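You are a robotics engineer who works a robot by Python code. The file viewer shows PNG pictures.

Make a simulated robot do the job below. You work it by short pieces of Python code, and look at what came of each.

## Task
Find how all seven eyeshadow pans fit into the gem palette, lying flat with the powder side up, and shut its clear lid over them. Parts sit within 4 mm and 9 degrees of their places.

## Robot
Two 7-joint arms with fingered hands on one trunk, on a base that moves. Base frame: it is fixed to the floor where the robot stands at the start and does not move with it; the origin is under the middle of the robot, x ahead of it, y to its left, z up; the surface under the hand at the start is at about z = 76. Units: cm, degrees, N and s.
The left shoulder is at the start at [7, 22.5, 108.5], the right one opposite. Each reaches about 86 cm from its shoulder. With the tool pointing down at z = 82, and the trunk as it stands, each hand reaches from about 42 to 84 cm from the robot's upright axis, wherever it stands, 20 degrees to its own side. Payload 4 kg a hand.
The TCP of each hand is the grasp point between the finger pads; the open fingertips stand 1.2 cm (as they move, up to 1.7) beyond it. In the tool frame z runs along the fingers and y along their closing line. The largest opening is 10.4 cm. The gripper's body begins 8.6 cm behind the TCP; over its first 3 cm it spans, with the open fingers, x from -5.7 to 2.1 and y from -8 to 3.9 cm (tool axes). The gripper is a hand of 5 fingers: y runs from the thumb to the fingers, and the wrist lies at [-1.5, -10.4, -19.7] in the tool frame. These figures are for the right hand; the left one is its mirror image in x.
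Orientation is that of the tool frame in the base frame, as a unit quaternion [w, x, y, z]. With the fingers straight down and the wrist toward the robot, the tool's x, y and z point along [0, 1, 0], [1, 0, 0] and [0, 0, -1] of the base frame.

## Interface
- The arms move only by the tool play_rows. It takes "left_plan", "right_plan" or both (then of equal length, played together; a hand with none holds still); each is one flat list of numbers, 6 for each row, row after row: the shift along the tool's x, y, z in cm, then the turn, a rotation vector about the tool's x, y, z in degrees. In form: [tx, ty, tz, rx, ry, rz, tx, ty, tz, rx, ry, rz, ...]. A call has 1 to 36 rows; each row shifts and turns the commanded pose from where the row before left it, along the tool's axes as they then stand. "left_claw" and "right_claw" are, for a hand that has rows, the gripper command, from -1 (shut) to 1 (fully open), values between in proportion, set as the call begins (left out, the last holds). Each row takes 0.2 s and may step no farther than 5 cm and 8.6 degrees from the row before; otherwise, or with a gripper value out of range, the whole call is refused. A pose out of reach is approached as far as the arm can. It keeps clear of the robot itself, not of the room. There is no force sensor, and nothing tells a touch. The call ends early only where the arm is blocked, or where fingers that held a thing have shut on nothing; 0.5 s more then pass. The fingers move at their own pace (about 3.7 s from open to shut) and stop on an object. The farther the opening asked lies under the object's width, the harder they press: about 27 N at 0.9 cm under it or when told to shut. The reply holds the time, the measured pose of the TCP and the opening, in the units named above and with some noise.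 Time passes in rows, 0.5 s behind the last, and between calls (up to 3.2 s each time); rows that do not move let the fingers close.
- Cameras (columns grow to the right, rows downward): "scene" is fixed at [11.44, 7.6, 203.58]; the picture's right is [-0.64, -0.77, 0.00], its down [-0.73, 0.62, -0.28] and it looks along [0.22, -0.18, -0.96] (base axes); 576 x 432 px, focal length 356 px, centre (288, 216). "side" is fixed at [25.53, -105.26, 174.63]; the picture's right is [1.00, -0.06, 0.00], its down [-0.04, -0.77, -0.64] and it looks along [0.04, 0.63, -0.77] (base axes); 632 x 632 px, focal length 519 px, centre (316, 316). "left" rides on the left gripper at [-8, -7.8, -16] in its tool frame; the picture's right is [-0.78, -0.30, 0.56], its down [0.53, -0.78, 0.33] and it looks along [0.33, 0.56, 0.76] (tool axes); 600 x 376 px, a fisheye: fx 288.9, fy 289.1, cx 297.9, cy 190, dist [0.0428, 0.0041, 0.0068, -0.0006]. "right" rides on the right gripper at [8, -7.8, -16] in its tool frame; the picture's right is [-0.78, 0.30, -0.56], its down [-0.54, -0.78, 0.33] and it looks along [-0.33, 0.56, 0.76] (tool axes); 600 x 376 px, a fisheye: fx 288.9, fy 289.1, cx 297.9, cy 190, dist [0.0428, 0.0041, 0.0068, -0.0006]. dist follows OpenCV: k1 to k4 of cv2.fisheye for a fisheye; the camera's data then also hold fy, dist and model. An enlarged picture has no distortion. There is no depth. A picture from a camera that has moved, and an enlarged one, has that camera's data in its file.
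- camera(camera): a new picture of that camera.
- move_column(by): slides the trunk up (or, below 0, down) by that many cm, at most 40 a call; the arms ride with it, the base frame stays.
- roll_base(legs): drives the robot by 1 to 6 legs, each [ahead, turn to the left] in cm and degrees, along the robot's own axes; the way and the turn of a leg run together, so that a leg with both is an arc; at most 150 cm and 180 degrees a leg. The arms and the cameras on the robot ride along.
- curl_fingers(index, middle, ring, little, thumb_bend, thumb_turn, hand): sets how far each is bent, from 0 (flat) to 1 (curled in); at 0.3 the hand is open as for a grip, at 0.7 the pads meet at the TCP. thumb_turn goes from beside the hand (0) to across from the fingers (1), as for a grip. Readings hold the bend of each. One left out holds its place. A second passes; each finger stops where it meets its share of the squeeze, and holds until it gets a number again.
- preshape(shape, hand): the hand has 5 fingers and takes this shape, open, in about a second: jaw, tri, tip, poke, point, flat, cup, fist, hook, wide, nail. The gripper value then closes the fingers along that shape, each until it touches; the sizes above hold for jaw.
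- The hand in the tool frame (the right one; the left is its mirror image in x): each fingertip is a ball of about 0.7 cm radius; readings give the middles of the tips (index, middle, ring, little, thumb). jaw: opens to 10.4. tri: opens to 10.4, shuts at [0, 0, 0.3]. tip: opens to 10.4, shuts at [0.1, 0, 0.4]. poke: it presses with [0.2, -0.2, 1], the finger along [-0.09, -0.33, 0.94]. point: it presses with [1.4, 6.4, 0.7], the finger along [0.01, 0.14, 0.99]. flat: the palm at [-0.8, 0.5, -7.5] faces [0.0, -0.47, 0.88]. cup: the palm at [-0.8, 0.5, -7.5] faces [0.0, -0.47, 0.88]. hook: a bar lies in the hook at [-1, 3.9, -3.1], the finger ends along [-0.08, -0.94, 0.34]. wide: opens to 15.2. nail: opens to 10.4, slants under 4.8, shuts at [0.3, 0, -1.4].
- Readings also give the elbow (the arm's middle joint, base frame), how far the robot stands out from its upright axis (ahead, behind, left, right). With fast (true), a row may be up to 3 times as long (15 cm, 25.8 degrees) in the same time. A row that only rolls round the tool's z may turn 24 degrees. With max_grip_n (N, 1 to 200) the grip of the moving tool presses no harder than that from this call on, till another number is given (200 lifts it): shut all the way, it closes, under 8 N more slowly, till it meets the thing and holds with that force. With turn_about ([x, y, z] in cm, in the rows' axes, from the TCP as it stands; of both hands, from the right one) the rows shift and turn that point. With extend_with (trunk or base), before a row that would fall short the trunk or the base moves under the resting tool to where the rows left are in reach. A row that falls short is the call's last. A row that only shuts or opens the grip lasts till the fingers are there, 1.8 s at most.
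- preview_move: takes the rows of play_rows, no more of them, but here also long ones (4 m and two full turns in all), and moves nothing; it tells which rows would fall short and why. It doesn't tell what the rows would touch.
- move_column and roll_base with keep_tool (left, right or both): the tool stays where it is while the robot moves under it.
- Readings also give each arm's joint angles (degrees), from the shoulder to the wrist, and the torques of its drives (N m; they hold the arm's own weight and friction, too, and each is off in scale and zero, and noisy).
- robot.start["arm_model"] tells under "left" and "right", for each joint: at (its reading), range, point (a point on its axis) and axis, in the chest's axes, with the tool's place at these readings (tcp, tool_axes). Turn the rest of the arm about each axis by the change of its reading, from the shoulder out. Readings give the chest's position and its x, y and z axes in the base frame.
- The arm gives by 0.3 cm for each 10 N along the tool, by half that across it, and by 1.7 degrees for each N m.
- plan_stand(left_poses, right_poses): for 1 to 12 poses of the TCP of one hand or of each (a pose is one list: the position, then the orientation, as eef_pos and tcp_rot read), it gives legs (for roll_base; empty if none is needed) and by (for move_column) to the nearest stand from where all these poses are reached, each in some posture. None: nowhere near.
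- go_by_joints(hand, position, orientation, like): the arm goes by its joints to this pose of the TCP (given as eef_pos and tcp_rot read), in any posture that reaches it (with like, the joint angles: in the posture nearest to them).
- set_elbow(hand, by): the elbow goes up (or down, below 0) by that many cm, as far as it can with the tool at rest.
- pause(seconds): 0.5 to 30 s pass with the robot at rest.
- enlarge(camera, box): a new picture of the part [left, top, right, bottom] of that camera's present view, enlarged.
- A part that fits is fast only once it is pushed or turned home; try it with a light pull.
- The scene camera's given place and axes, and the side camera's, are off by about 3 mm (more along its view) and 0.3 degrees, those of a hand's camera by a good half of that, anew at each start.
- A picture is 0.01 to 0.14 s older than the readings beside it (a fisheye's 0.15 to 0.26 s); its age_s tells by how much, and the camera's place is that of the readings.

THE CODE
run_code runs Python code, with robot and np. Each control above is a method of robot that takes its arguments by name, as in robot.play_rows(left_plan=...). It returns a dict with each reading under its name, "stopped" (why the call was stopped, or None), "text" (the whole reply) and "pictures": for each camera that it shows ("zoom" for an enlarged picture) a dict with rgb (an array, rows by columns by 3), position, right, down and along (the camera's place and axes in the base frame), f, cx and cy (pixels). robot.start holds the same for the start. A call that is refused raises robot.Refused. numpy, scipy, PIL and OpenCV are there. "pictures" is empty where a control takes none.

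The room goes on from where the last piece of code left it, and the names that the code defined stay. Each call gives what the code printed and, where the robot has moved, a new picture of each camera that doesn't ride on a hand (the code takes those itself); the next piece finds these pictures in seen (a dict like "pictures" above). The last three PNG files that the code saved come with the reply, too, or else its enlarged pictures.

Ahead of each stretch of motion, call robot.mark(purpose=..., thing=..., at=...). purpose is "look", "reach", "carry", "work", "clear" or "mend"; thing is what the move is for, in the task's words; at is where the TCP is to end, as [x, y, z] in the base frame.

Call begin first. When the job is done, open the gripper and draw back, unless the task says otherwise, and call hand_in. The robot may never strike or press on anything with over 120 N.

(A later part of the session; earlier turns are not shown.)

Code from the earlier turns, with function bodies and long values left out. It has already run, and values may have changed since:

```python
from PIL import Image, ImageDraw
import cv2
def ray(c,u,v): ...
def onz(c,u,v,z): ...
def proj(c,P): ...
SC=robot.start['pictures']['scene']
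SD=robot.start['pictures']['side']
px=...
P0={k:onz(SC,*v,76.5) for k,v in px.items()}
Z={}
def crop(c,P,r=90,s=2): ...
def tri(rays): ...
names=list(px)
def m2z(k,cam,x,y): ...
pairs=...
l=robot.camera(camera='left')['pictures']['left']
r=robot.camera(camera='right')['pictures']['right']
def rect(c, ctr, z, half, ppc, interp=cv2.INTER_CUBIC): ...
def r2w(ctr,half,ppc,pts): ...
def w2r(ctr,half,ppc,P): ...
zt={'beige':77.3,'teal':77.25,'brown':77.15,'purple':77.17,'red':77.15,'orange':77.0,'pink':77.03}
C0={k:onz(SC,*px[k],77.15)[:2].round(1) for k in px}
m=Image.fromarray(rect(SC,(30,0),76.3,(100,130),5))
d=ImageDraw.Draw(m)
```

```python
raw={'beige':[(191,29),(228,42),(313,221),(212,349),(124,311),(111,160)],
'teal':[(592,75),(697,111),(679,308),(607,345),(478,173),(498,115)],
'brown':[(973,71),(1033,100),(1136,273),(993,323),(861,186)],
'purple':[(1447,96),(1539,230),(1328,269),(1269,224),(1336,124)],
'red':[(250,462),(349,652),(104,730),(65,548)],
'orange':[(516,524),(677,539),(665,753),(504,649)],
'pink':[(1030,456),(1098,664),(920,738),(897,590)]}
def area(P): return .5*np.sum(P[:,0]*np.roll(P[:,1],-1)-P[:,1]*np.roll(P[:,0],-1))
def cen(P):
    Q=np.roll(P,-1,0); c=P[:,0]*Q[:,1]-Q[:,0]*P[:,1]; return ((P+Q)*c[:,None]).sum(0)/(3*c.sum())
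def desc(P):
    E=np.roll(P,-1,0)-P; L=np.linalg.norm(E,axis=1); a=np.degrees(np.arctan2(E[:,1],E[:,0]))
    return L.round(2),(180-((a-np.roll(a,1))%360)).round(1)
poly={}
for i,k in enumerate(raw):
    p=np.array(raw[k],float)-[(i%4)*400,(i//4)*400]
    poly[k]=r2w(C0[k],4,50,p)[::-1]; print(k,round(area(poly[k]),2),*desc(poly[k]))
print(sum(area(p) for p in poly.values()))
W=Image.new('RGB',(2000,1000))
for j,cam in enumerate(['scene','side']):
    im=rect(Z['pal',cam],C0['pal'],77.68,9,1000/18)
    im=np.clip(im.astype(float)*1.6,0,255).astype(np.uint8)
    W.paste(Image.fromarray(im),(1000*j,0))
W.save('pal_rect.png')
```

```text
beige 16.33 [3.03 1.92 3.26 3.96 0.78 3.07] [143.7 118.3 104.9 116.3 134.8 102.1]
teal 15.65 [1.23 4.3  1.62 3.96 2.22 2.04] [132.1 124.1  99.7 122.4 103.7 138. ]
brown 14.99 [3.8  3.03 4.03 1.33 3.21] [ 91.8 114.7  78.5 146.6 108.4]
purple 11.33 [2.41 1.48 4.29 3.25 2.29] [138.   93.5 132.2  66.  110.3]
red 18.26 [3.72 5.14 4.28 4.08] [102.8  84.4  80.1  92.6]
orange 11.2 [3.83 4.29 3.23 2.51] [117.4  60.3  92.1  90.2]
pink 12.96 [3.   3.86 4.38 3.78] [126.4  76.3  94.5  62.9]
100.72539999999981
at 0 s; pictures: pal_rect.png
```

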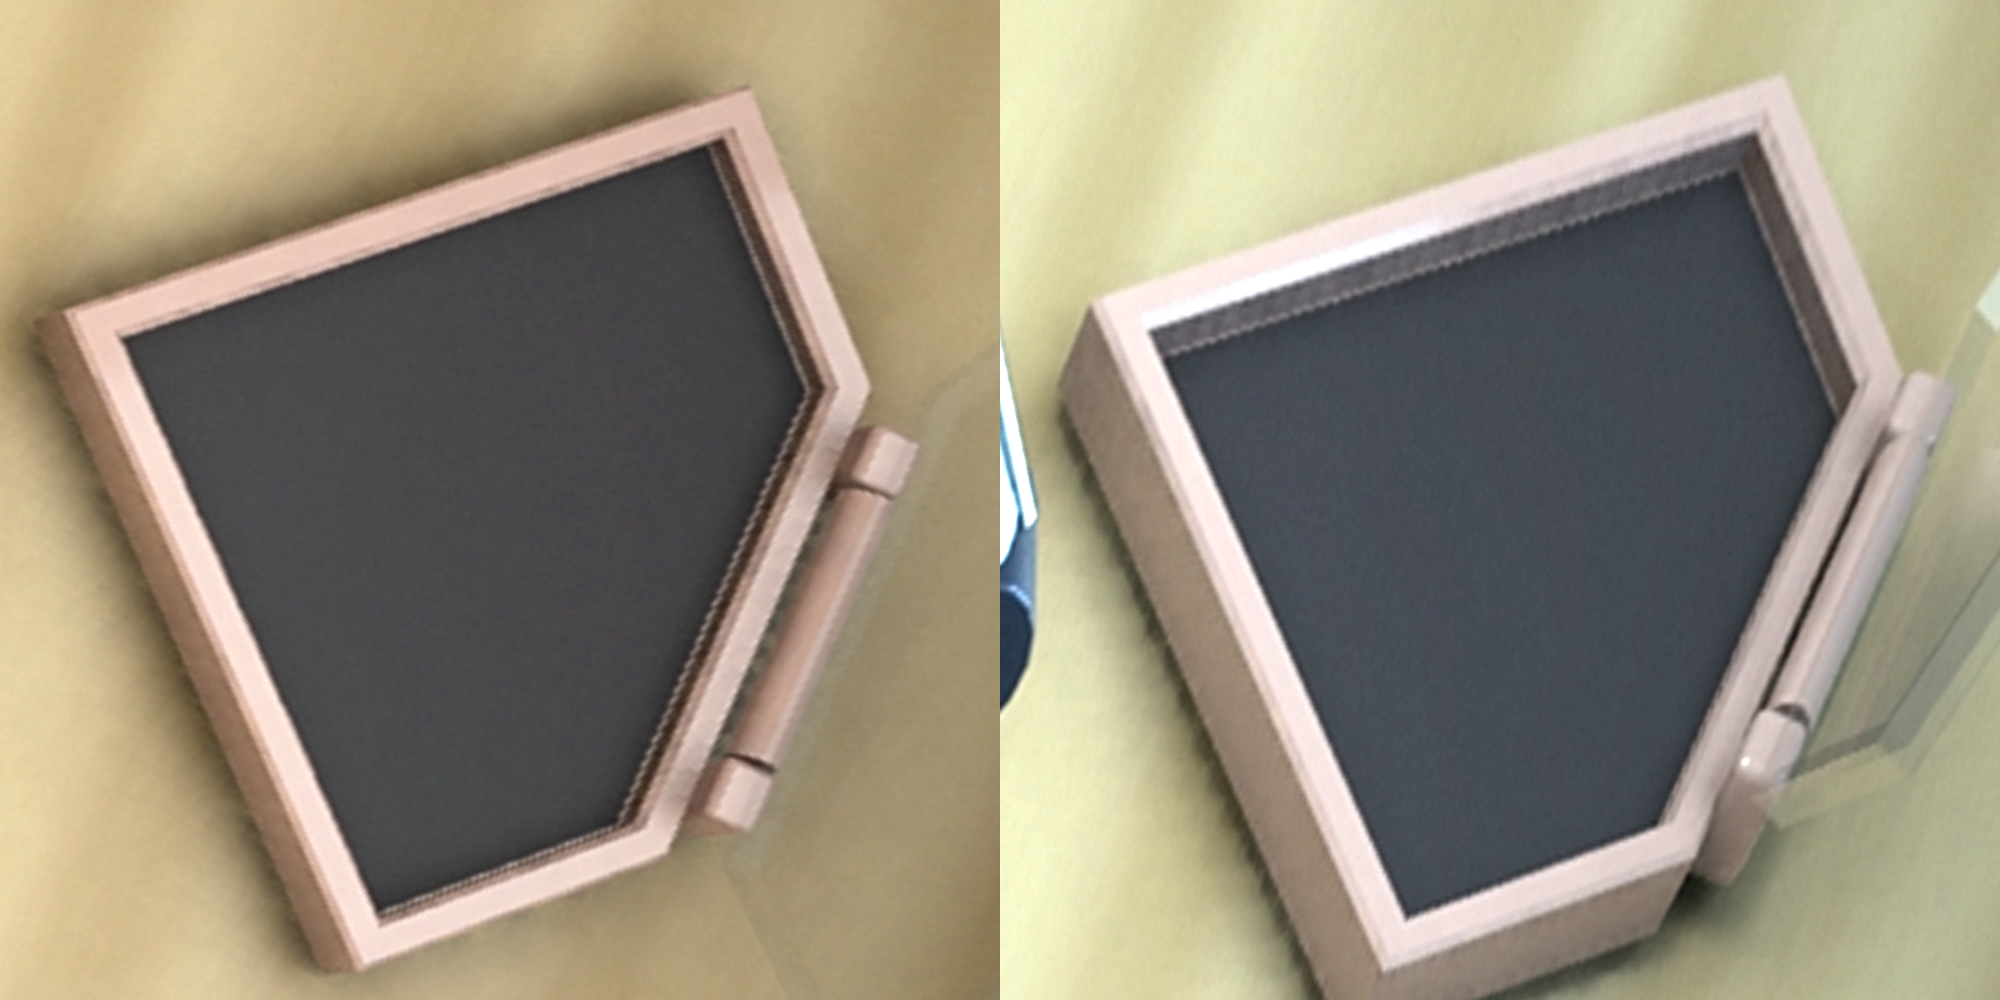

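```python
from scipy.optimize import minimize, least_squares
import itertools, time
PAL=r2w(C0['pal'],9,1000/18,[(122,337),(725,135),(826,389),(641,823),(381,923)])[::-1]
PAL=np.roll(PAL,1,0)
print(PAL.round(2),area(PAL),desc(PAL))
PAL2=np.roll(r2w(C0['pal'],9,1000/18,[(148,331),(757,132),(860,385),(662,824),(406,921)])[::-1],1,0);print(PAL2.round(2),area(PAL2),desc(PAL2))
K=list(poly); CEN={k:cen(poly[k]) for k in K}; SH={k:poly[k]-CEN[k] for k in K}
def R2(a): a=np.radians(a); return np.array([[np.cos(a),-np.sin(a)],[np.sin(a),np.cos(a)]])
def place(k,q): return SH[k]@R2(q[2]).T+np.asarray(q[:2])
def normals(P):
    E=np.roll(P,-1,0)-P; n=np.stack([E[:,1],-E[:,0]],1); return n/np.linalg.norm(n,axis=1)[:,None]
def sep(A,B):
    nA=normals(A);nB=normals(B)
    return max(((B@nA.T).min(0)-(A*nA).sum(1)).max(),((A@nB.T).min(0)-(B*nB).sum(1)).max())
def wall(A,P=None):
    P=PAL if P is None else P; n=normals(P); return ((P*n).sum(1)-(A@n.T).max(0))
def ang(v): return np.degrees(np.arctan2(v[1],v[0]))
sols=[];seenk=set()
def cands(placed):
    out=[]
    for k in K:
        if k in placed: continue
        S=SH[k];n=len(S)
        for i in range(n):
            e=S[(i+1)%n]-S[i];L=np.linalg.norm(e);m=(S[(i+1)%n]+S[i])/2
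            for k2,q2 in placed.items():
                B=place(k2,q2);nb=normals(B)
                for j in range(len(B)):
                    f=B[(j+1)%len(B)]-B[j];L2=np.linalg.norm(f)
                    a=ang(-f)-ang(e)
                    offs=[0] if abs(L-L2)<0.45 else []
                    for o in offs:
                        t=(B[j]+f/2)+nb[j]*0.1+o*f/L2-R2(a)@m
                        out.append((k,np.array([*t,a%360])))
    return out
def dfs(placed):
    key=tuple(sorted((k,round(q[0]),round(q[1]),round(q[2]/15)) for k,q in placed.items()))
    if key in seenk: return
    seenk.add(key)
    sols.append(dict(placed))
    for k,q in cands(placed):
        A=place(k,q)
        if wall(A).min()<-0.4: continue
        if any(sep(A,place(k2,q2))<-0.35 for k2,q2 in placed.items()): continue
        dfs({**placed,k:q})
t=time.time()
pa=desc(PAL)[1]
for c in range(5):
    for k in K:
        for i,a in enumerate(desc(SH[k])[1]):
            if abs(a-pa[c])<4:
                S=SH[k];r=ang(PAL[(c+1)%5]-PAL[c])-ang(S[(i+1)%len(S)]-S[i])+(pa[c]-a)/2
                inn=cen(PAL)-PAL[c];inn/=np.linalg.norm(inn)
                dfs({k:np.array([*(PAL[c]+inn*.15-R2(r)@S[i]),r%360])})
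print(time.time()-t,len(sols),max(len(s) for s in sols))
best=[s for s in sols if len(s)==max(len(s) for s in sols)]
for s in best[:10]: print({k:s[k].round(1).tolist() for k in K if k in s})
print(len(best))
```

```text
[[79.   26.53]
 [83.66 15.99]
 [88.34 17.79]
 [91.67 25.6 ]
 [89.85 30.17]] 108.05075999999997 (array([11.53,  5.01,  8.49,  4.92, 11.45]), array([ 84.7,  92.8, 134.1, 135.2,  93.2]))
[[79.46 26.64]
 [84.11 16.02]
 [88.72 17.77]
 [92.28 25.67]
 [90.43 30.22]] 109.17180000000008 (array([11.59,  4.93,  8.67,  4.92, 11.53]), array([ 84.5,  92.9, 135. , 133.6,  94.1]))
37.335039377212524 6202 7
{'beige': [88.8, 24.0, 313.4], 'teal': [84.3, 21.7, 267.0], 'brown': [85.5, 26.3, 180.5], 'purple': [87.9, 19.9, 60.6], 'red': [81.9, 24.9, 276.3], 'orange': [84.3, 18.2, 204.6], 'pink': [88.8, 28.0, 89.2]}
{'beige': [88.8, 24.0, 313.4], 'teal': [84.3, 21.7, 267.0], 'brown': [85.4, 26.3, 183.8], 'purple': [87.9, 19.9, 60.6], 'red': [81.9, 24.9, 276.3], 'orange': [84.3, 18.2, 204.6], 'pink': [88.4, 27.9, 93.1]}
{'beige': [88.8, 24.0, 313.4], 'teal': [84.3, 21.7, 267.0], 'brown': [85.4, 26.3, 183.8], 'purple': [87.9, 19.9, 60.6], 'red': [81.9, 24.9, 276.3], 'orange': [84.3, 18.2, 204.6], 'pink': [88.5, 28.1, 92.5]}
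{'beige': [89.1, 23.8, 306.7], 'teal': [84.3, 21.7, 267.0], 'brown': [85.5, 26.3, 180.5], 'purple': [87.7, 19.8, 53.9], 'red': [81.9, 24.9, 276.3], 'orange': [84.3, 18.2, 204.6], 'pink': [89.2, 27.7, 86.4]}
{'beige': [89.1, 23.8, 306.7], 'teal': [84.3, 21.7, 267.0], 'brown': [85.4, 26.3, 183.8], 'purple': [87.7, 19.8, 53.9], 'red': [81.9, 24.9, 276.3], 'orange': [84.3, 18.2, 204.6], 'pink': [89.2, 27.7, 86.4]}
{'beige': [88.9, 24.0, 311.3], 'teal': [84.3, 21.5, 271.7], 'brown': [85.5, 26.3, 180.5], 'purple': [87.9, 19.9, 58.6], 'red': [81.9, 24.9, 276.3], 'orange': [84.6, 18.1, 209.3], 'pink': [88.7, 27.9, 91.1]}
{'beige': [88.9, 24.0, 311.3], 'teal': [84.1, 21.7, 263.7], 'brown': [85.5, 26.3, 180.5], 'purple': [87.9, 19.9, 58.6], 'red': [81.9, 24.9, 276.3], 'orange': [84.7, 18.1, 210.2], 'pink': [88.7, 27.9, 91.1]}
{'beige': [88.7, 24.2, 315.5], 'teal': [84.2, 21.7, 269.1], 'brown': [85.2, 26.4, 185.8], 'purple': [87.7, 19.9, 55.0], 'red': [81.7, 24.9, 278.4], 'orange': [84.4, 18.3, 206.7], 'pink': [88.2, 28.1, 95.2]}
{'beige': [89.0, 23.9, 307.8], 'teal': [84.2, 22.0, 261.4], 'brown': [85.8, 26.5, 178.2], 'purple': [87.7, 19.9, 55.0], 'red': [82.1, 25.3, 274.0], 'orange': [84.4, 18.3, 206.7], 'pink': [89.0, 27.8, 87.6]}
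{'beige': [89.0, 23.9, 307.8], 'teal': [84.2, 21.7, 269.1], 'brown': [85.8, 26.4, 177.0], 'purple': [87.7, 19.9, 55.0], 'red': [81.7, 24.9, 278.4], 'orange': [84.4, 18.3, 206.7], 'pink': [89.0, 27.8, 87.6]}
19
at 0 s; pictures: none, as the robot has not moved
```

```python
def contacts(sol,P):
    out=[]
    for k in sol:
        A=place(k,sol[k]);nA=normals(A)
        for i in range(len(A)):
            m=(A[i]+A[(i+1)%len(A)])/2
            n=normals(P)
            for j in range(5):
                if nA[i]@n[j]>0.97 and abs((P[j]-m)@n[j])<0.8: out.append((k,i,None,j))
            for k2 in sol:
                if k2<=k: continue
                B=place(k2,sol[k2]);nB=normals(B)
                for j in range(len(B)):
                    m2=(B[j]+B[(j+1)%len(B)])/2
                    if nA[i]@nB[j]<-0.97 and np.linalg.norm(m-m2)<1.2: out.append((k,i,k2,j))
    return out
def gaps(sol,con,P):
    r=[]
    for k,i,k2,j in con:
        A=place(k,sol[k]);e=A[[i,(i+1)%len(A)]]
        if k2 is None: r.append((P[j]-e)@normals(P)[j])
        else: B=place(k2,sol[k2]); r.append((e-B[j])@normals(B)[j])
    return np.array(r)
con=contacts(best[0],PAL); print(len(con))
isw=np.array([c[2] is None for c in con])
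def f(x):
    s={k:x[3*i:3*i+3] for i,k in enumerate(K)}
    return (gaps(s,con,PAL)-np.where(isw,x[-1],x[-2])[:,None]).ravel()
o=least_squares(f,np.r_[np.concatenate([best[0][k] for k in K]),.1,.1]); SOL={k:o.x[3*i:3*i+3] for i,k in enumerate(K)}
print(o.x[-2:],np.abs(o.fun).max(),o.fun.std())
for c,g in zip(con,gaps(SOL,con,PAL)): print(c,g.round(2))
print({k:v.round(2).tolist() for k,v in SOL.items()}); print({k:v.round(2).tolist() for k,v in CEN.items()})
COL={'beige':(200,190,160),'teal':(60,140,130),'brown':(110,75,60),'purple':(140,90,180),'red':(160,60,85),'orange':(225,140,80),'pink':(235,150,165)}
def drawsol(sol,extra=None):
    im=Image.new('RGB',(1000,1000),(30,30,30));d=ImageDraw.Draw(im)
    T=lambda P:[tuple(p) for p in np.atleast_2d(w2r(C0['pal'],9,1000/18,P))]
    d.polygon(T(PAL),outline=(255,255,255))
    for k in sol:
        A=place(k,sol[k]);d.polygon(T(A),fill=COL[k]);n=normals(A)
        for i in range(len(A)): d.text(T((A[i]+A[(i+1)%len(A)])/2-.3*n[i])[0],str(i),fill=(0,0,0),font_size=20,anchor='mm')
    if extra: extra(d,T)
    return im
drawsol(SOL).save('sol.png')
```

```text
23
[0.03668495 0.14907062] 0.07306182862830515 0.03292054615677293
('red', 0, None, 4) [0.15 0.15]
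('red', 1, None, 0) [0.12 0.14]
('red', 2, 'teal', 1) [0.05 0.02]
('teal', 2, None, 0) [0.12 0.14]
('beige', 0, 'brown', 4) [0.04 0.02]
('beige', 1, 'teal', 5) [0.1  0.01]
('beige', 2, 'purple', 3) [0.01 0.11]
('beige', 3, None, 2) [0.18 0.14]
('beige', 4, None, 3) [0.15 0.15]
('beige', 5, 'pink', 0) [0.04 0.11]
('brown', 0, 'pink', 3) [ 0.02 -0.  ]
('brown', 1, None, 4) [0.1  0.17]
('brown', 2, 'red', 3) [0.02 0.02]
('brown', 3, 'teal', 0) [ 0.06 -0.03]
('purple', 1, None, 1) [0.18 0.14]
('purple', 2, None, 2) [0.13 0.14]
('purple', 4, 'teal', 4) [-0.03  0.05]
('orange', 0, 'teal', 3) [-0.01  0.09]
('orange', 1, None, 0) [0.19 0.15]
('orange', 2, None, 1) [0.14 0.16]
('orange', 3, 'purple', 0) [0.09 0.02]
('pink', 1, None, 3) [0.11 0.15]
('pink', 2, None, 4) [0.21 0.14]
{'beige': [88.82, 23.95, 311.08], 'teal': [84.26, 21.68, 267.52], 'brown': [85.51, 26.24, 180.54], 'purple': [87.69, 19.95, 56.58], 'red': [81.95, 24.9, 276.43], 'orange': [84.45, 18.32, 206.59], 'pink': [88.71, 27.83, 89.58]}
{'beige': [71.73, 41.06], 'teal': [63.51, 5.19], 'brown': [52.46, -20.86], 'purple': [37.68, -26.69], 'red': [26.02, -32.21], 'orange': [18.55, -72.39], 'pink': [8.85, -77.51]}
at 0 s; pictures: sol.png
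```

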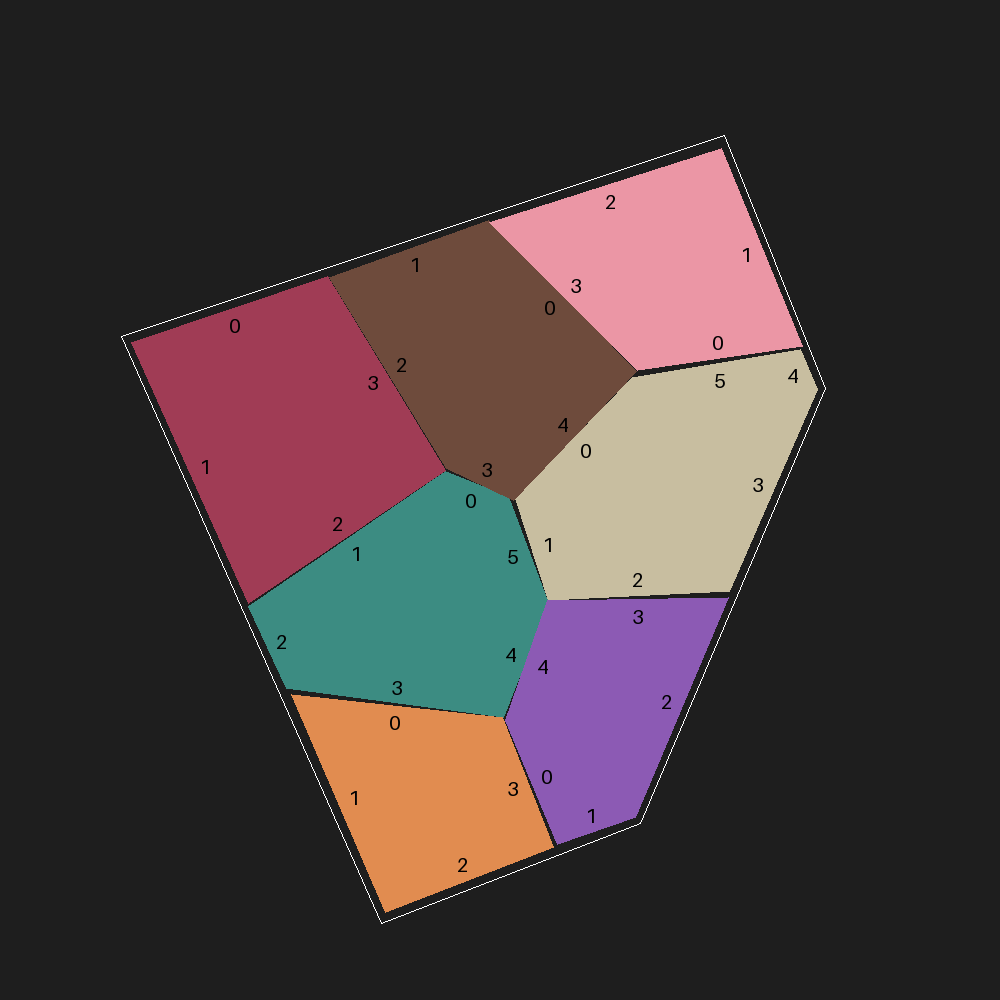

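```python
pts={'card top L':((284,99),(500,268)),'card top R':((402,67),(473,465)),'card bot R':((397,143),(359,497)),'rod top':((432,79),(413,533)),'lid tab':((106,150.5),(540,149)),
'rack card1 top':((206,151),(485,227)),'wood bottle':((205,137),(518,245)),'cube top':((410.5,187),(265,423)),'purple cyl':((423,140),(325,524)),'organizer':((318,170),(383,331)),'marble':((205,222),(407,214))}
for k,(a,b) in pts.items():
    X,e=tri([ray(SC,*a),ray(SD,*b)]);print(k,X.round(1),e)
from scipy.spatial.transform import Rotation as Rot, Slerp
AM=robot.start['arm_model']
def fk(h,q,full=False):
    m=AM[h];Rm=np.eye(3);t=np.zeros(3);pts=[];axs=[]
    for i in range(7):
        p=np.array(m['point'][i]);a=np.array(m['axis'][i]);a=a/np.linalg.norm(a)
        pts.append(Rm@p+t);axs.append(Rm@a)
        Ri=cv2.Rodrigues(a*np.radians(q[i]-m['at'][i]))[0]
        t=Rm@(p-Ri@p)+t;Rm=Rm@Ri
    P=Rm@np.array(m['tcp'])+t;Rt=Rm@np.array(m['tool_axes']).T
    return (P,Rt,np.array(pts),np.array(axs)) if full else (P,Rt)
def Rdown(yaw):
    c,s=np.cos(np.radians(yaw)),np.sin(np.radians(yaw)); return np.array([[-s,c,0],[c,s,0],[0,0,-1.]]).T
def ik(h,P,Rt,q0,it=60,mg=3):
    rg=np.array(AM[h]['range']);lo,hi=rg[:,0]+mg,rg[:,1]-mg;lo[3]=15;q=np.clip(np.array(q0,float),lo,hi)
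    for _ in range(it):
        p,Rm,pts,axs=fk(h,q,True)
        e=np.r_[P-p,20*cv2.Rodrigues(Rt@Rm.T)[0].ravel()]
        if np.linalg.norm(e)<0.05: return q,True
        J=np.vstack([np.cross(axs,p-pts).T,20*axs.T])
        w=np.ones(7)
        for _2 in range(2):
            Jw=J*w;dq=w*(Jw.T@np.linalg.solve(Jw@Jw.T+1.0*np.eye(6),e))
            bad=((q<=lo+1e-6)&(dq<0))|((q>=hi-1e-6)&(dq>0))
            if not bad.any():break
            w[bad]=0
        dq=np.degrees(dq);dq*=min(1,25/(np.abs(dq).max()+1e-9));q=np.clip(q+dq,lo,hi)
    return q,False
a=robot.enlarge(camera='side',box=[455,120,560,225])['pictures']['zoom'];Z['lid','side']=a
b=robot.enlarge(camera='scene',box=[75,138,171,210])['pictures']['zoom'];Z['lid','scene']=b
c=robot.enlarge(camera='side',box=[60,40,420,460])
```

```text
card top L [ 65.4 -36.1 102.7] [0.12, 0.12]
card top R [ 50.  -75.2 102. ] [0.25, 0.25]
card bot R [ 35.7 -69.4  75.8] [0.17, 0.17]
rod top [ 40.9 -82.9  97.9] [0.21, 0.21]
lid tab [95.4 19.5 91.9] [0.19, 0.19]
rack card1 top [74.3 -7.4 88. ] [0.52, 0.52]
wood bottle [ 82.  -11.   84.5] [0.21, 0.21]
cube top [ 18.4 -56.3  82.8] [0.06, 0.06]
purple cyl [ 29.  -75.4  80.1] [0.15, 0.15]
organizer [ 44.8 -35.   82.9] [0.22, 0.22]
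marble [57.4  8.6 79.5] [0.44, 0.44]
at 0 s; pictures: 023_zoom.png, 024_zoom.png, 025_zoom.png
```

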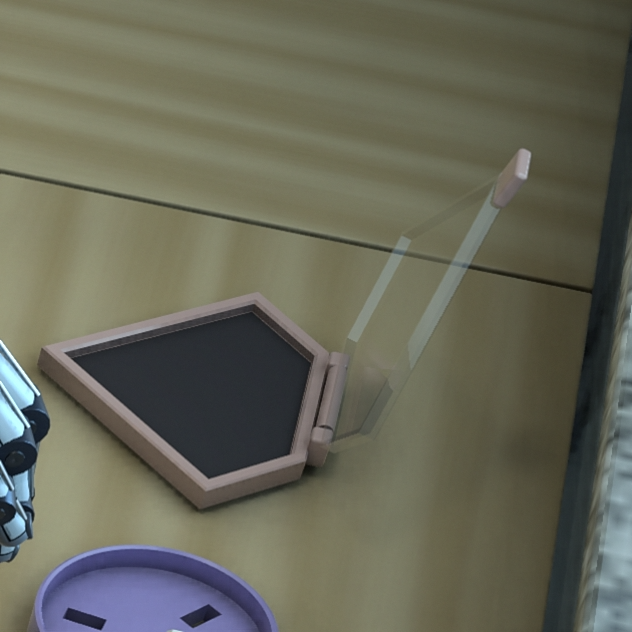

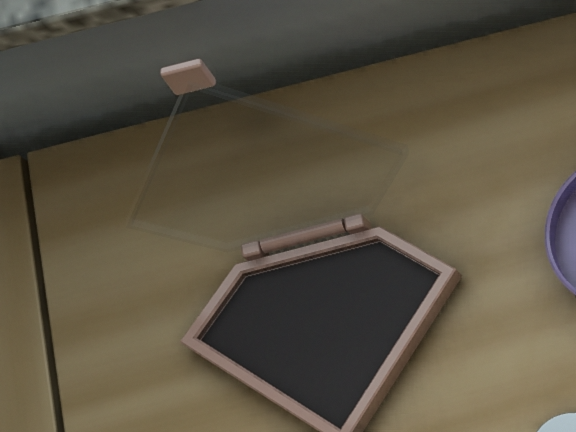

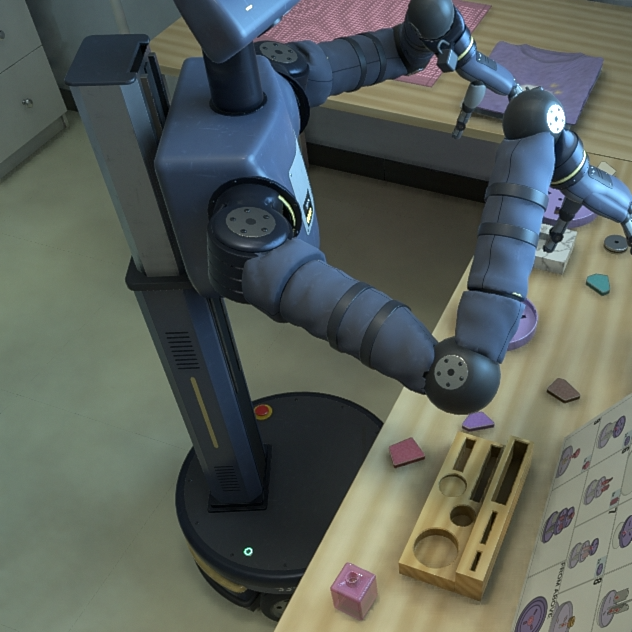

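```python
rng=np.random.default_rng(0)
seeds=[[79,39,-43,110,59,-100,50],[60,10,0,60,0,0,0],[70,50,-70,70,60,-60,-60],[70,50,-70,70,100,-80,120],[50,30,-30,80,-60,60,0],[50,30,-30,80,-100,60,-120],[50,30,-30,80,-100,60,120]]
def tochest(P,Rt,base,cz):
    Rb=Rot.from_euler('z',base[2],degrees=True).as_matrix()
    return Rb.T@(np.array(P)-[base[0],base[1],cz]),Rb.T@Rt
def yawrange(h,P,base,cz,y0=None):
    if y0 is None: y0=ang(np.array(P[:2])-base[:2])+(20 if h=='right' else -20)
    y0=round(y0/10)*10
    q0,ok=ik(h,*tochest(P,Rdown(y0),base,cz),seeds[0])
    if not ok: return None
    out=[]
    for s in (-10,10):
        q=q0;y=y0
        while abs(y-y0)<260:
            q2,ok=ik(h,*tochest(P,Rdown(y+s),base,cz),q,it=30)
            if not ok:break
            q=q2;y+=s
        out.append((y,q.round().astype(int).tolist()))
    return out
for cz in (108.5,118):
  for P in [(40,0),(50,0),(60,0),(70,0),(35,-22),(45,-22),(55,-22),(65,-22),(72,-22),(78,-22),(26,-32),(40,-50),(20,-60),(10,-77),(50,20)]:
    print(cz,P,yawrange('right',[*P,77.3],np.array([0,0,0.]),cz))
```

```text
108.5 (40, 0) [(-60, [85, 1, -106, 105, 71, -112, 165]), (260, [85, -2, -105, 89, 93, -112, -167])]
108.5 (50, 0) [(-90, [84, -4, -103, 72, 79, -112, 166]), (230, [84, -7, -105, 53, 101, -112, -169])]
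108.5 (60, 0) [(-90, [76, -15, -85, 35, 50, -112, 137]), (130, [76, -6, -67, 18, 98, -95, -108])]
108.5 (70, 0) [(-50, [73, -18, -63, 22, 17, -85, 90]), (70, [72, 0, -57, 28, 82, -64, -54])]
108.5 (35, -22) None
108.5 (45, -22) [(-90, [84, 36, -103, 110, 70, -112, 166]), (230, [84, 33, -101, 95, 92, -112, -166])]
108.5 (55, -22) [(-120, [84, 23, -101, 72, 82, -112, 169]), (200, [83, 21, -100, 55, 101, -112, -165])]
108.5 (65, -22) [(-120, [77, -1, -76, 19, 47, -110, 136]), (100, [72, 20, -57, 28, 96, -91, -97])]
108.5 (72, -22) [(-80, [73, -1, -53, 21, 13, -92, 99]), (60, [70, 20, -50, 30, 85, -69, -62])]
108.5 (78, -22) [(-40, [73, 5, -59, 25, 24, -68, 64]), (20, [70, 15, -50, 30, 61, -53, -15])]
108.5 (26, -32) None
108.5 (40, -50) [(-140, [72, 71, -87, 95, 73, -112, 164]), (230, [-52, 144, -2, 100, -70, 61, -22])]
108.5 (20, -60) [(-160, [78, 104, -102, 108, 76, -103, 165]), (210, [21, 109, -60, 112, -99, 84, -17])]
108.5 (10, -77) [(-230, [70, 86, -125, 23, 128, -104, 158]), (40, [122, 107, -128, 23, 125, -99, -122])]
108.5 (50, 20) [(-10, [59, -19, -77, 69, 16, -98, 86]), (120, [70, -15, -72, 41, 95, -76, -71])]
118 (40, 0) [(-60, [4, -19, -41, 96, -53, -112, 83]), (250, [77, -5, -113, 77, 91, -102, -164])]
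118 (50, 0) [(-60, [24, -17, -38, 78, -37, -110, 89]), (210, [70, -12, -99, 32, 94, -107, -163])]
118 (60, 0) [(-80, [58, -20, -54, 29, 4, -102, 121]), (110, [65, 1, -70, 28, 100, -76, -93])]
118 (70, 0) [(-30, [62, -12, -65, 29, 14, -69, 79]), (60, [66, -5, -57, 16, 81, -51, -56])]
118 (35, -22) [(-100, [-6, -20, -8, 117, -62, -112, 82]), (250, [71, 36, -109, 114, 72, -106, -165])]
118 (45, -22) [(-100, [65, 33, -94, 98, 59, -112, 169]), (230, [72, 30, -102, 87, 82, -105, -169])]
118 (55, -22) [(-120, [65, 19, -85, 62, 60, -112, 163]), (190, [69, 15, -88, 38, 89, -109, -166])]
118 (65, -22) [(-100, [60, 0, -44, 29, 5, -101, 119]), (90, [66, 16, -60, 18, 99, -79, -100])]
118 (72, -22) [(-60, [62, 4, -55, 31, 11, -77, 89]), (50, [64, 16, -51, 22, 86, -56, -62])]
118 (78, -22) None
118 (26, -32) None
118 (40, -50) [(-150, [41, 61, -57, 82, 61, -112, 167]), (170, [45, 59, -58, 66, 82, -111, -167])]
118 (20, -60) [(-160, [86, 95, -126, 99, 75, -87, 169]), (210, [97, 98, -136, 103, -114, 88, -16])]
118 (10, -77) [(-210, [57, 77, -143, 25, 149, -86, 142]), (20, [134, 115, -144, 25, -49, 81, 68])]
118 (50, 20) [(-10, [50, -20, -80, 59, 9, -87, 87]), (110, [62, -15, -78, 37, 93, -63, -70])]
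at 0 s; pictures: none, as the robot has not moved
```

```python
def grasp(k,i,j):
    # finger on edge i, thumb on edge j; line through the centroid
    S=SH[k];n=normals(S);d=n[i]-n[j];d/=np.linalg.norm(d)
    a=(S[i]@n[i])/(d@n[i]);b=(S[j]@n[j])/(-d@n[j])
    pos=lambda e,p:(round(float(np.linalg.norm(p-S[e])),2),round(float(np.linalg.norm(p-S[(e+1)%len(S)])),2))
    return dict(yaw=ang(d),mid=d*(a-b)/2,w=a+b,half=np.degrees(np.arccos(d@n[i])),pi=pos(i,a*d),pj=pos(j,-b*d))
wrap=lambda a:(a+180)%360-180
GE={'pink':(0,2),'orange':(3,1),'red':(3,1),'purple':(2,4),'beige':(2,5),'brown':(0,2),'teal':(5,2)}
G={k:grasp(k,*v) for k,v in GE.items()}
for k,g in G.items(): print(k,{a:np.round(b,2).tolist() for a,b in g.items()},'place yaw',round(wrap(g['yaw']+SOL[k][2])))
print(grasp('red',2,0))
def ikm(h,P,Rt,q0):
    rg=np.array(AM[h]['range']);mid=rg.mean(1);hf=(rg[:,1]-rg[:,0])/2
    def f(q):
        p,Rm,pts,axs=fk(h,q,True); f.c=(p,pts,axs)
        return np.r_[p-P,20*cv2.Rodrigues(Rm@Rt.T)[0].ravel(),0.7*((q-mid)/hf)**5]
    def J(q):
        f(q);p,pts,axs=f.c
        return np.vstack([np.radians(np.vstack([np.cross(axs,p-pts).T,20*axs.T])),np.diag(3.5*((q-mid)/hf)**4/hf)])
    o=least_squares(f,np.clip(q0,rg[:,0]+1,rg[:,1]-1),J,bounds=(rg[:,0],rg[:,1]),max_nfev=40)
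    e=np.linalg.norm(o.fun[:6]); m=np.minimum(o.x-rg[:,0],rg[:,1]-o.x).min()
    return o.x,(m if e<0.2 else -e)
def margin(h,P,Rt,base,cz):
    return max((ikm(h,*tochest(P,Rt,base,cz),s) for s in (seeds[2],seeds[3])),key=lambda t:t[1])
t=time.time()
for base in [(0,0,0),(0,0,-25),(22,26,15),(22,26,30),(20,22,30),(18,18,45),(22,22,45),(16.4,11.5,70)]:
  for cz in (108.5,):
    s=''
    for k,g in G.items():
        s+=' %s %.0f/%.0f'%(k,margin('right',[*CEN[k],77.3],Rdown(g['yaw']),base,cz)[1],margin('right',[*SOL[k][:2],78.8],Rdown(g['yaw']+SOL[k][2]),base,cz)[1])
    print(base,cz,s)
print(time.time()-t)
c=c if isinstance(c,dict) else None
zc=c['pictures']['zoom']
for uv in [(200,296),(185,288),(245,305)]:
    p,d=ray(zc,*uv); print((p+d*(-13-p[1])/d[1]).round(1))
```

```text
pink {'yaw': -166.53, 'mid': [-0.07, -0.02], 'w': 3.51, 'half': 4.64, 'pi': [0.85, 2.15], 'pj': [1.53, 2.84]} place yaw -77
orange {'yaw': 175.65, 'mid': [-0.15, 0.01], 'w': 3.3, 'half': 1.14, 'pi': [1.78, 0.73], 'pj': [2.56, 1.72]} place yaw 22
red {'yaw': 111.3, 'mid': [-0.03, 0.07], 'w': 3.97, 'half': 3.64, 'pi': [2.02, 2.06], 'pj': [2.66, 2.48]} place yaw 28
purple {'yaw': -77.69, 'mid': [-0.03, 0.14], 'w': 2.89, 'half': 1.84, 'pi': [1.73, 2.56], 'pj': [1.34, 0.95]} place yaw -21
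beige {'yaw': -34.84, 'mid': [0.04, -0.03], 'w': 3.99, 'half': 3.43, 'pi': [2.38, 0.88], 'pj': [2.64, 0.42]} place yaw -84
brown {'yaw': -142.65, 'mid': [-0.03, -0.02], 'w': 3.41, 'half': 6.58, 'pi': [1.95, 1.86], 'pj': [2.8, 1.22]} place yaw 38
teal {'yaw': 115.12, 'mid': [0.09, -0.2], 'w': 5.01, 'half': 2.07, 'pi': [0.87, 1.17], 'pj': [1.15, 0.47]} place yaw 23
{'yaw': np.float64(19.808321271643045), 'mid': array([-0.04769642, -0.01717959]), 'w': np.float64(4.621861952993134), 'half': np.float64(7.713564194630934), 'pi': (2.02, 2.26), 'pj': (1.89, 1.83)}
(0, 0, 0) 108.5  pink 36/-25 orange 22/-11 red 18/-12 purple 7/-15 beige -21/-24 brown 0/-15 teal -1/-12
(0, 0, -25) 108.5  pink 17/-37 orange 13/-22 red 35/-24 purple 19/-27 beige -33/-35 brown -1/-27 teal -9/-24
(22, 26, 15) 108.5  pink -13/17 orange -10/40 red 5/39 purple 4/33 beige 21/17 brown -0/50 teal 29/41
(22, 26, 30) 108.5  pink -17/17 orange -14/28 red 1/26 purple -0/31 beige 19/16 brown 1/36 teal 23/29
(20, 22, 30) 108.5  pink -14/17 orange -10/34 red 2/33 purple 2/31 beige 21/16 brown -0/43 teal 24/35
(18, 18, 45) 108.5  pink -15/16 orange -11/30 red 17/29 purple 6/30 beige 19/15 brown 14/39 teal 21/31
(22, 22, 45) 108.5  pink -19/15 orange -15/21 red 11/19 purple 15/29 beige 15/14 brown 16/28 teal 17/21
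(16.4, 11.5, 70) 108.5  pink -19/12 orange -15/27 red 6/25 purple 13/35 beige 15/11 brown 19/35 teal 6/28
2.3476219177246094
[ -4.6 -13.   93.6]
[ -6.4 -13.   95.3]
[  1.9 -13.   91.4]
at 0 s; pictures: none, as the robot has not moved
```

```python
H='right'
def q2R(q): return Rot.from_quat([q[1],q[2],q[3],q[0]]).as_matrix()
def R2q(Rm): q=Rot.from_matrix(Rm).as_quat(); return [float(q[3]),*map(float,q[:3])]
def yawof(Rm): return ang(Rm[:2,1])
def read(n=8,h=None):
    h=h or H
    rs=[robot.camera(camera=h) for _ in range(n)]
    return rs
r=robot.camera(camera='right'); print(r['text']); print(r.keys())
def path(P0_,R0,pts,R1,vmax=4.0,wmax=7.5,rspan=(0,1),blend=3.0,nmin=2,acc=0.25):
    # polyline with rounded corners, turn spread over rspan of the way, smooth start and stop
    W=[np.array(P0_,float)]+[np.array(p,float) for p in pts]; C=[W[0]]
    for i in range(1,len(W)-1):
        a,b=W[i-1]-W[i],W[i+1]-W[i];la,lb=np.linalg.norm(a),np.linalg.norm(b)
        A=W[i]+a/la*min(blend,la*.5);B=W[i]+b/lb*min(blend,lb*.5)
        C+=[(1-t)**2*A+2*t*(1-t)*W[i]+t*t*B for t in np.linspace(0,1,12)]
    C=np.array(C+[W[-1]]);s=np.r_[0,np.cumsum(np.linalg.norm(np.diff(C,axis=0),axis=1)+1e-9)];L=s[-1]
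    rv=Rot.from_matrix(R1@R0.T).as_rotvec() if not callable(R1) else None
    u=np.linspace(0,1,600);Pu=np.stack([np.interp(u*L,s,C[:,i]) for i in range(3)],1)
    fr=np.clip((u-rspan[0])/(rspan[1]-rspan[0]),0,1)
    Rf=R1 if callable(R1) else (lambda f:Rot.from_rotvec(rv*f).as_matrix()@R0)
    tot=sum(np.degrees(Rot.from_matrix(Rf((i+1)/20)@Rf(i/20).T).magnitude()) for i in range(20))
    cost=np.r_[0,np.cumsum(np.maximum(np.diff(u)*L/vmax,np.diff(fr)*tot/wmax)+1e-9)]
    N=max(nmin,int(np.ceil(cost[-1]/(1-acc))))
    tt=np.linspace(0,1,1001);v=np.minimum(1,np.minimum(tt,1-tt)/acc);cv=np.cumsum(v);cv/=cv[-1]
    out=[]
    for i in range(1,N+1):
        ui=np.interp(np.interp(i/N,tt,cv)*cost[-1],cost,u)
        out.append((np.array([np.interp(ui,u,Pu[:,j]) for j in range(3)]),Rf(np.interp(ui,u,fr))))
    return out
def rows(P,Rm,poses):
    o=[]
    for p,r in poses:
        o+=list(Rm.T@(p-P))+list(Rot.from_matrix(Rm.T@r).as_rotvec(degrees=True));P,Rm=p,r
    return [round(float(x),4) for x in o]
CMD={h:(np.array(robot.start[h+'_eef_pos']),Rdown(0)) for h in ('left','right')}
CEN2={k:v.copy() for k,v in CEN.items()}; CEN2['pink']+=[-.17,-.02]; CEN2['orange']+=[-.15,-.02]
g=G['pink'];tg=np.r_[CEN2['pink']+g['mid'],81.]
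ps=path(*CMD['right'],[tg+[3,4,12],tg],Rdown(g['yaw']),blend=8,rspan=(0,.92));print(len(ps))
print(robot.preview_move(right_plan=rows(*CMD['right'],ps))['text'])
```

```text
taken
dict_keys(['stopped', 'text', 'taken', 'pictures'])
32
right hand would fall short: row 13, 14, 15, 16, 17, 18, 19, 20, 21 (row 13: joint 1, 3, 6 at its end (1 is at the shoulder); short by 0.9 cm and 2.0 degrees; another posture of the arm reaches the last pose; with extend_with the robot looks for a place from which the rows are in reach)
right fingertips at the last pose, as now bent (base frame): [[3.1, -79.3, 80.8], [2.6, -77.6, 80.7], [2.2, -76.0, 81.1], [2.1, -74.5, 83.0], [14.3, -76.0, 80.9]]
at 0 s; pictures: scene, side
```

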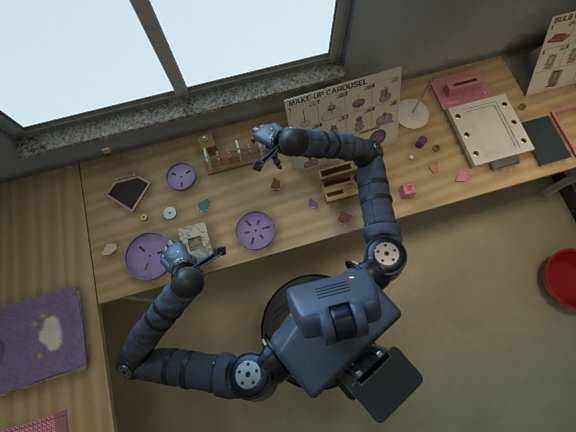

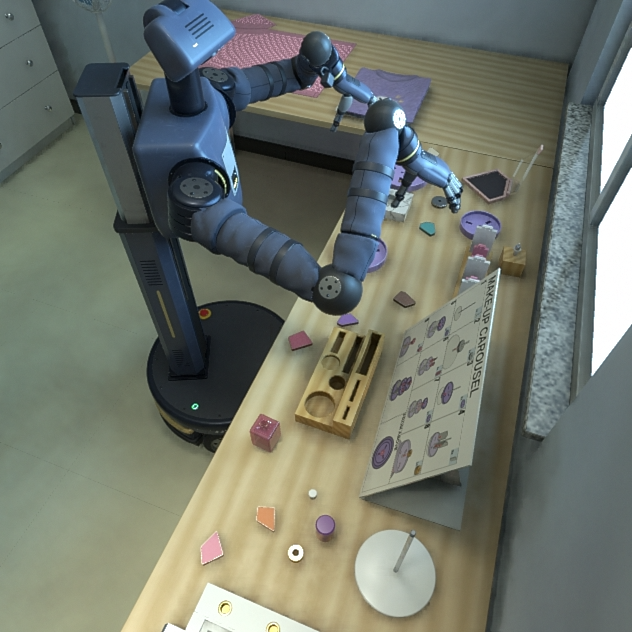

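```python
for mid,rs in [([38,-45,93],(0.1,.95)),([36,-50,92],(0.2,.97)),([36,-45,90],(0.2,.97))]:
    ps=path(*CMD['right'],[mid,tg+[3,4,8],tg],Rdown(g['yaw']),blend=10,rspan=rs,wmax=8.2,vmax=4.5,acc=.2);print(len(ps))
    print(robot.preview_move(right_plan=rows(*CMD['right'],ps))['text'])
robot.mark(purpose='reach',thing='pink eyeshadow pan',at=[8.6,-77.5,77.2])
r=robot.preshape(shape='tip',hand='right');print(r['text'])
a=robot.enlarge(camera='side',box=[370,110,480,220])
b=robot.enlarge(camera='right',box=[200,100,500,360])
```

```text
29
every row is in reach
right fingertips at the last pose, as now bent (base frame): [[3.1, -79.3, 80.8], [2.6, -77.6, 80.7], [2.2, -76.0, 81.1], [2.1, -74.5, 83.0], [14.3, -76.0, 80.9]]
31
every row is in reach
right fingertips at the last pose, as now bent (base frame): [[3.1, -79.3, 80.8], [2.7, -77.7, 80.7], [2.3, -76.1, 81.1], [2.1, -74.6, 83.0], [14.4, -76.0, 80.9]]
31
every row is in reach
right fingertips at the last pose, as now bent (base frame): [[3.1, -79.3, 80.8], [2.6, -77.6, 80.7], [2.2, -76.0, 81.1], [2.1, -74.5, 83.0], [14.3, -76.0, 80.9]]
time: 0.9
left_eef_pos: [43.6, 18.3, 100.4]
left_tcp_rot: [0.0, 0.708, 0.707, 0.001]
left_grip_width: 10.37
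left_shape: jaw
left_bend: [0.3, 0.3, 0.3, 0.3, 0.3, 0.97]
left_fingertips: [[-0.58, 5.77, 0.26], [1.09, 5.93, 0.42], [2.84, 6.06, -0.03], [4.29, 5.69, -1.89], [-0.01, -5.88, 0.16]]
left_joint angles: [72.2, 45.6, -41.9, 133.8, 64.8, -115.2, 66.7]
left_joint torques: [12.22, 1.56, 7.56, -1.67, -0.82, 0.38, 0.12]
left_elbow: [30.29, 45.02, 102.61]
right_eef_pos: [53.33, -19.46, 105.31]
right_tcp_rot: [-0.001, 0.708, 0.707, 0.0]
right_grip_width: 10.31
right_shape: tip
right_bend: [0.31, 0.9, 0.92, 0.92, 0.3, 0.97]
right_fingertips: [[0.1, 5.76, 0.31], [-0.85, -0.21, -4.3], [-2.5, -0.71, -4.92], [-3.64, -0.88, -5.57], [-0.02, -5.87, 0.12]]
right_joint angles: [79.4, 39.5, -43.6, 110.8, 59.5, -110.9, 50.8]
right_joint torques: [15.02, 0.2, 4.81, 0.29, -0.67, 0.55, -0.05]
right_elbow: [33.24, -42.54, 105.06]
trunk travel left (down, up): [-58.0, 36.0]
robot x, y, heading: [0.09, -0.24, -0.1]
stands out: [60.1, 27.0, 52.9, 50.4]
chest position: [0.09, -0.03, 108.52]
chest axes: [[1.0, 0.0, -0.0001], [0.0, 1.0, 0.0], [0.0001, 0.0, 1.0]]
at 1 s; pictures: scene, side, 033_zoom.png, 034_zoom.png
```

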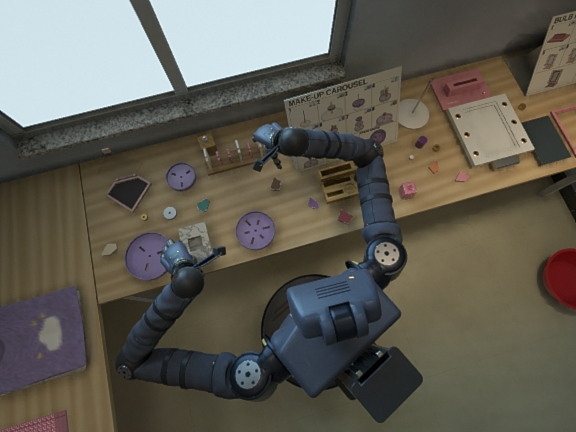

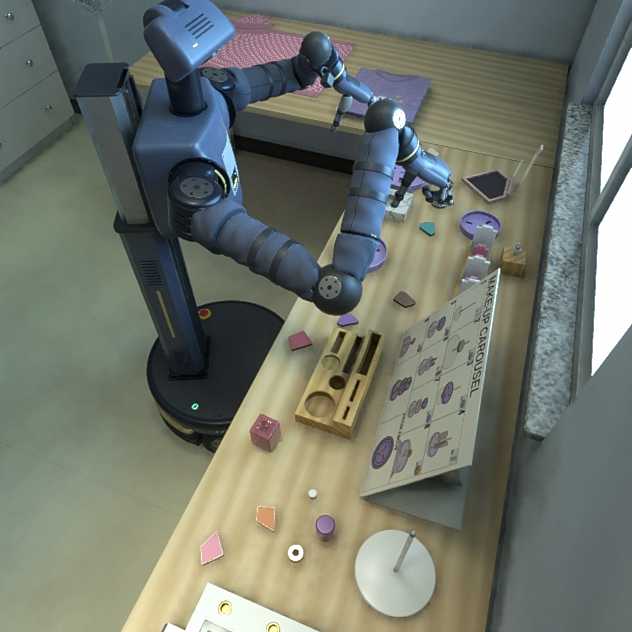

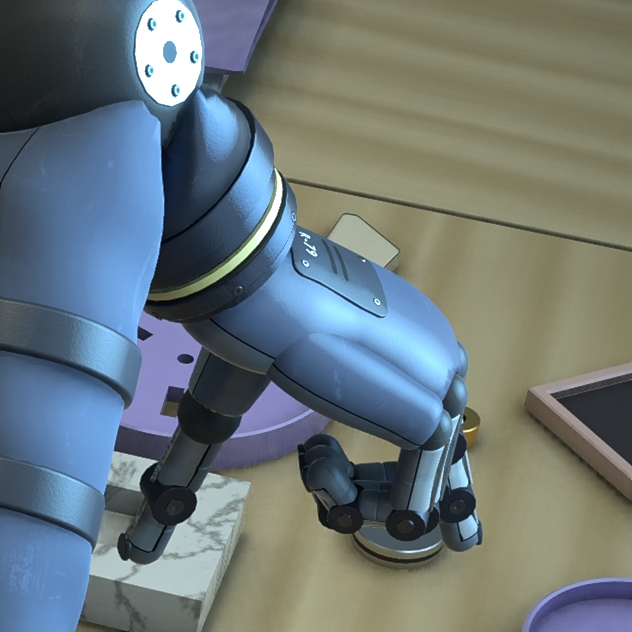

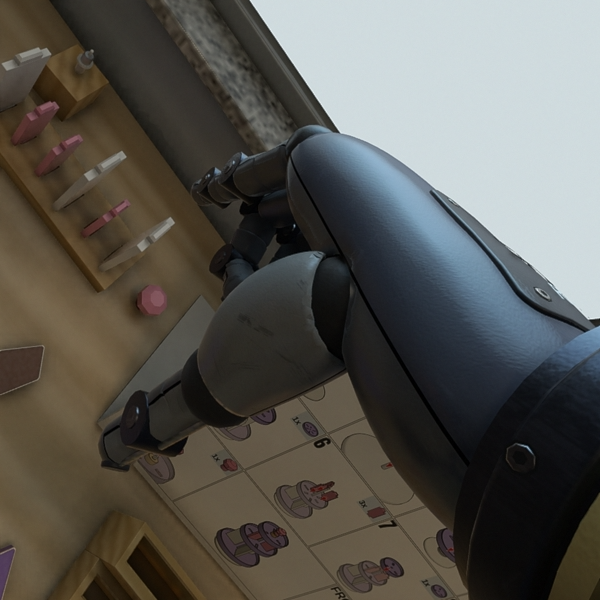

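```python
LOG=[]
claw=lambda w:float(np.clip(w/10.4*2-1,-1,1))
def show(r,h='right'):
    global LAST
    LAST=r;LOG.append(r)
    Rm=q2R(r[h+'_tcp_rot']);P=np.array(r[h+'_eef_pos'])
    print('t',r['time'],'stop',r['stopped'],'pos',P,'err',(P-CMD[h][0]).round(2),'yaw %.1f'%yawof(Rm),'roterr',Rot.from_matrix(Rm@CMD[h][1].T).as_rotvec(degrees=True).round(2),'w',r[h+'_grip_width'])
    print('  tips',r[h+'_fingertips'][0],r[h+'_fingertips'][4],'q',r[h+'_joint angles'],'tau',r[h+'_joint torques'],'elbow',r[h+'_elbow'],'base',r['robot x, y, heading'],'chest',r['chest position'])
def play(ps,w=None,h='right',hold=0,**kw):
    ps=list(ps)+[ps[-1]]*hold
    for i in range(0,len(ps),36):
        a={h+'_plan':rows(*CMD[h],ps[i:i+36])}
        if w is not None and i==0: a[h+'_claw']=claw(w)
        r=robot.play_rows(**a,**kw);CMD[h]=ps[i:i+36][-1];show(r,h)
        if r['stopped']: print(r['text']);raise RuntimeError('stopped')
    return r
def prev(ps,h='right'):
    t=robot.preview_move(**{h+'_plan':rows(*CMD[h],ps[:36] if len(ps)<=36 else ps[(len(ps)+1)%2::2])})['text'].split('\n')[0];print(len(ps),t);return t.startswith('every row')
def handpic(box=(235,135,365,265)):
    return robot.enlarge(camera='right',box=list(box))['pictures']['zoom']
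def zoomat(cam,P,half=None):
    c=SC if cam=='scene' else SD;u=proj(c,P);hx,hy=(48,36) if cam=='scene' else (52.5,52.5)
    if half: hy=hy*half/hx;hx=half
    return robot.enlarge(camera=cam,box=[int(u[0]-hx),int(u[1]-hy),int(u[0]-hx)+int(2*hx),int(u[1]-hy)+int(2*hy)])['pictures']['zoom']
tg=np.r_[CEN2['pink']+g['mid'],80.]
ps=path(*CMD['right'],[[38,-45,93],tg+[3,4,9],tg],Rdown(g['yaw']),blend=10,rspan=(.1,.95),wmax=8.2,vmax=4.5,acc=.2)
if prev(ps):
    r=play(ps,w=4.8);print(r['pictures'].keys())
    hp=handpic((220,120,380,280));print({k:v for k,v in hp.items() if k!='rgb'})
    sp=zoomat('side',tg-[0,0,2]);cp=zoomat('scene',tg-[0,0,2])
```

```text
29 every row is in reach
t 7.1 stop None pos [  8.56 -77.39  80.08] err [-0.05  0.16  0.08] yaw -166.4 roterr [0.05 0.25 0.09] w 4.77
  tips [-0.02, 3.1, 0.45] [-0.01, -3.16, 0.29] q [54.5, 110.7, -90.8, 75.5, 83.1, -85.3, 134.1] tau [-0.38, 9.7, 4.14, -2.05, -0.66, -0.52, -0.04] elbow [-1.03, -54.24, 114.26] base [0.09, -0.24, -0.1] chest [0.09, -0.05, 108.53]
dict_keys([])
{'position': array([ 18.02, -83.44,  95.9 ]), 'right': array([-0.4695,  0.6823,  0.5602]), 'down': array([ 0.6274,  0.7044, -0.3321]), 'along': array([-0.6212,  0.1955, -0.7589]), 'f': 1028.3, 'cx': 291.6, 'cy': 260.8, 'age_s': 0.185}
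at 7 s; pictures: scene, side, 038_zoom.png, 039_zoom.png, 040_zoom.png
```

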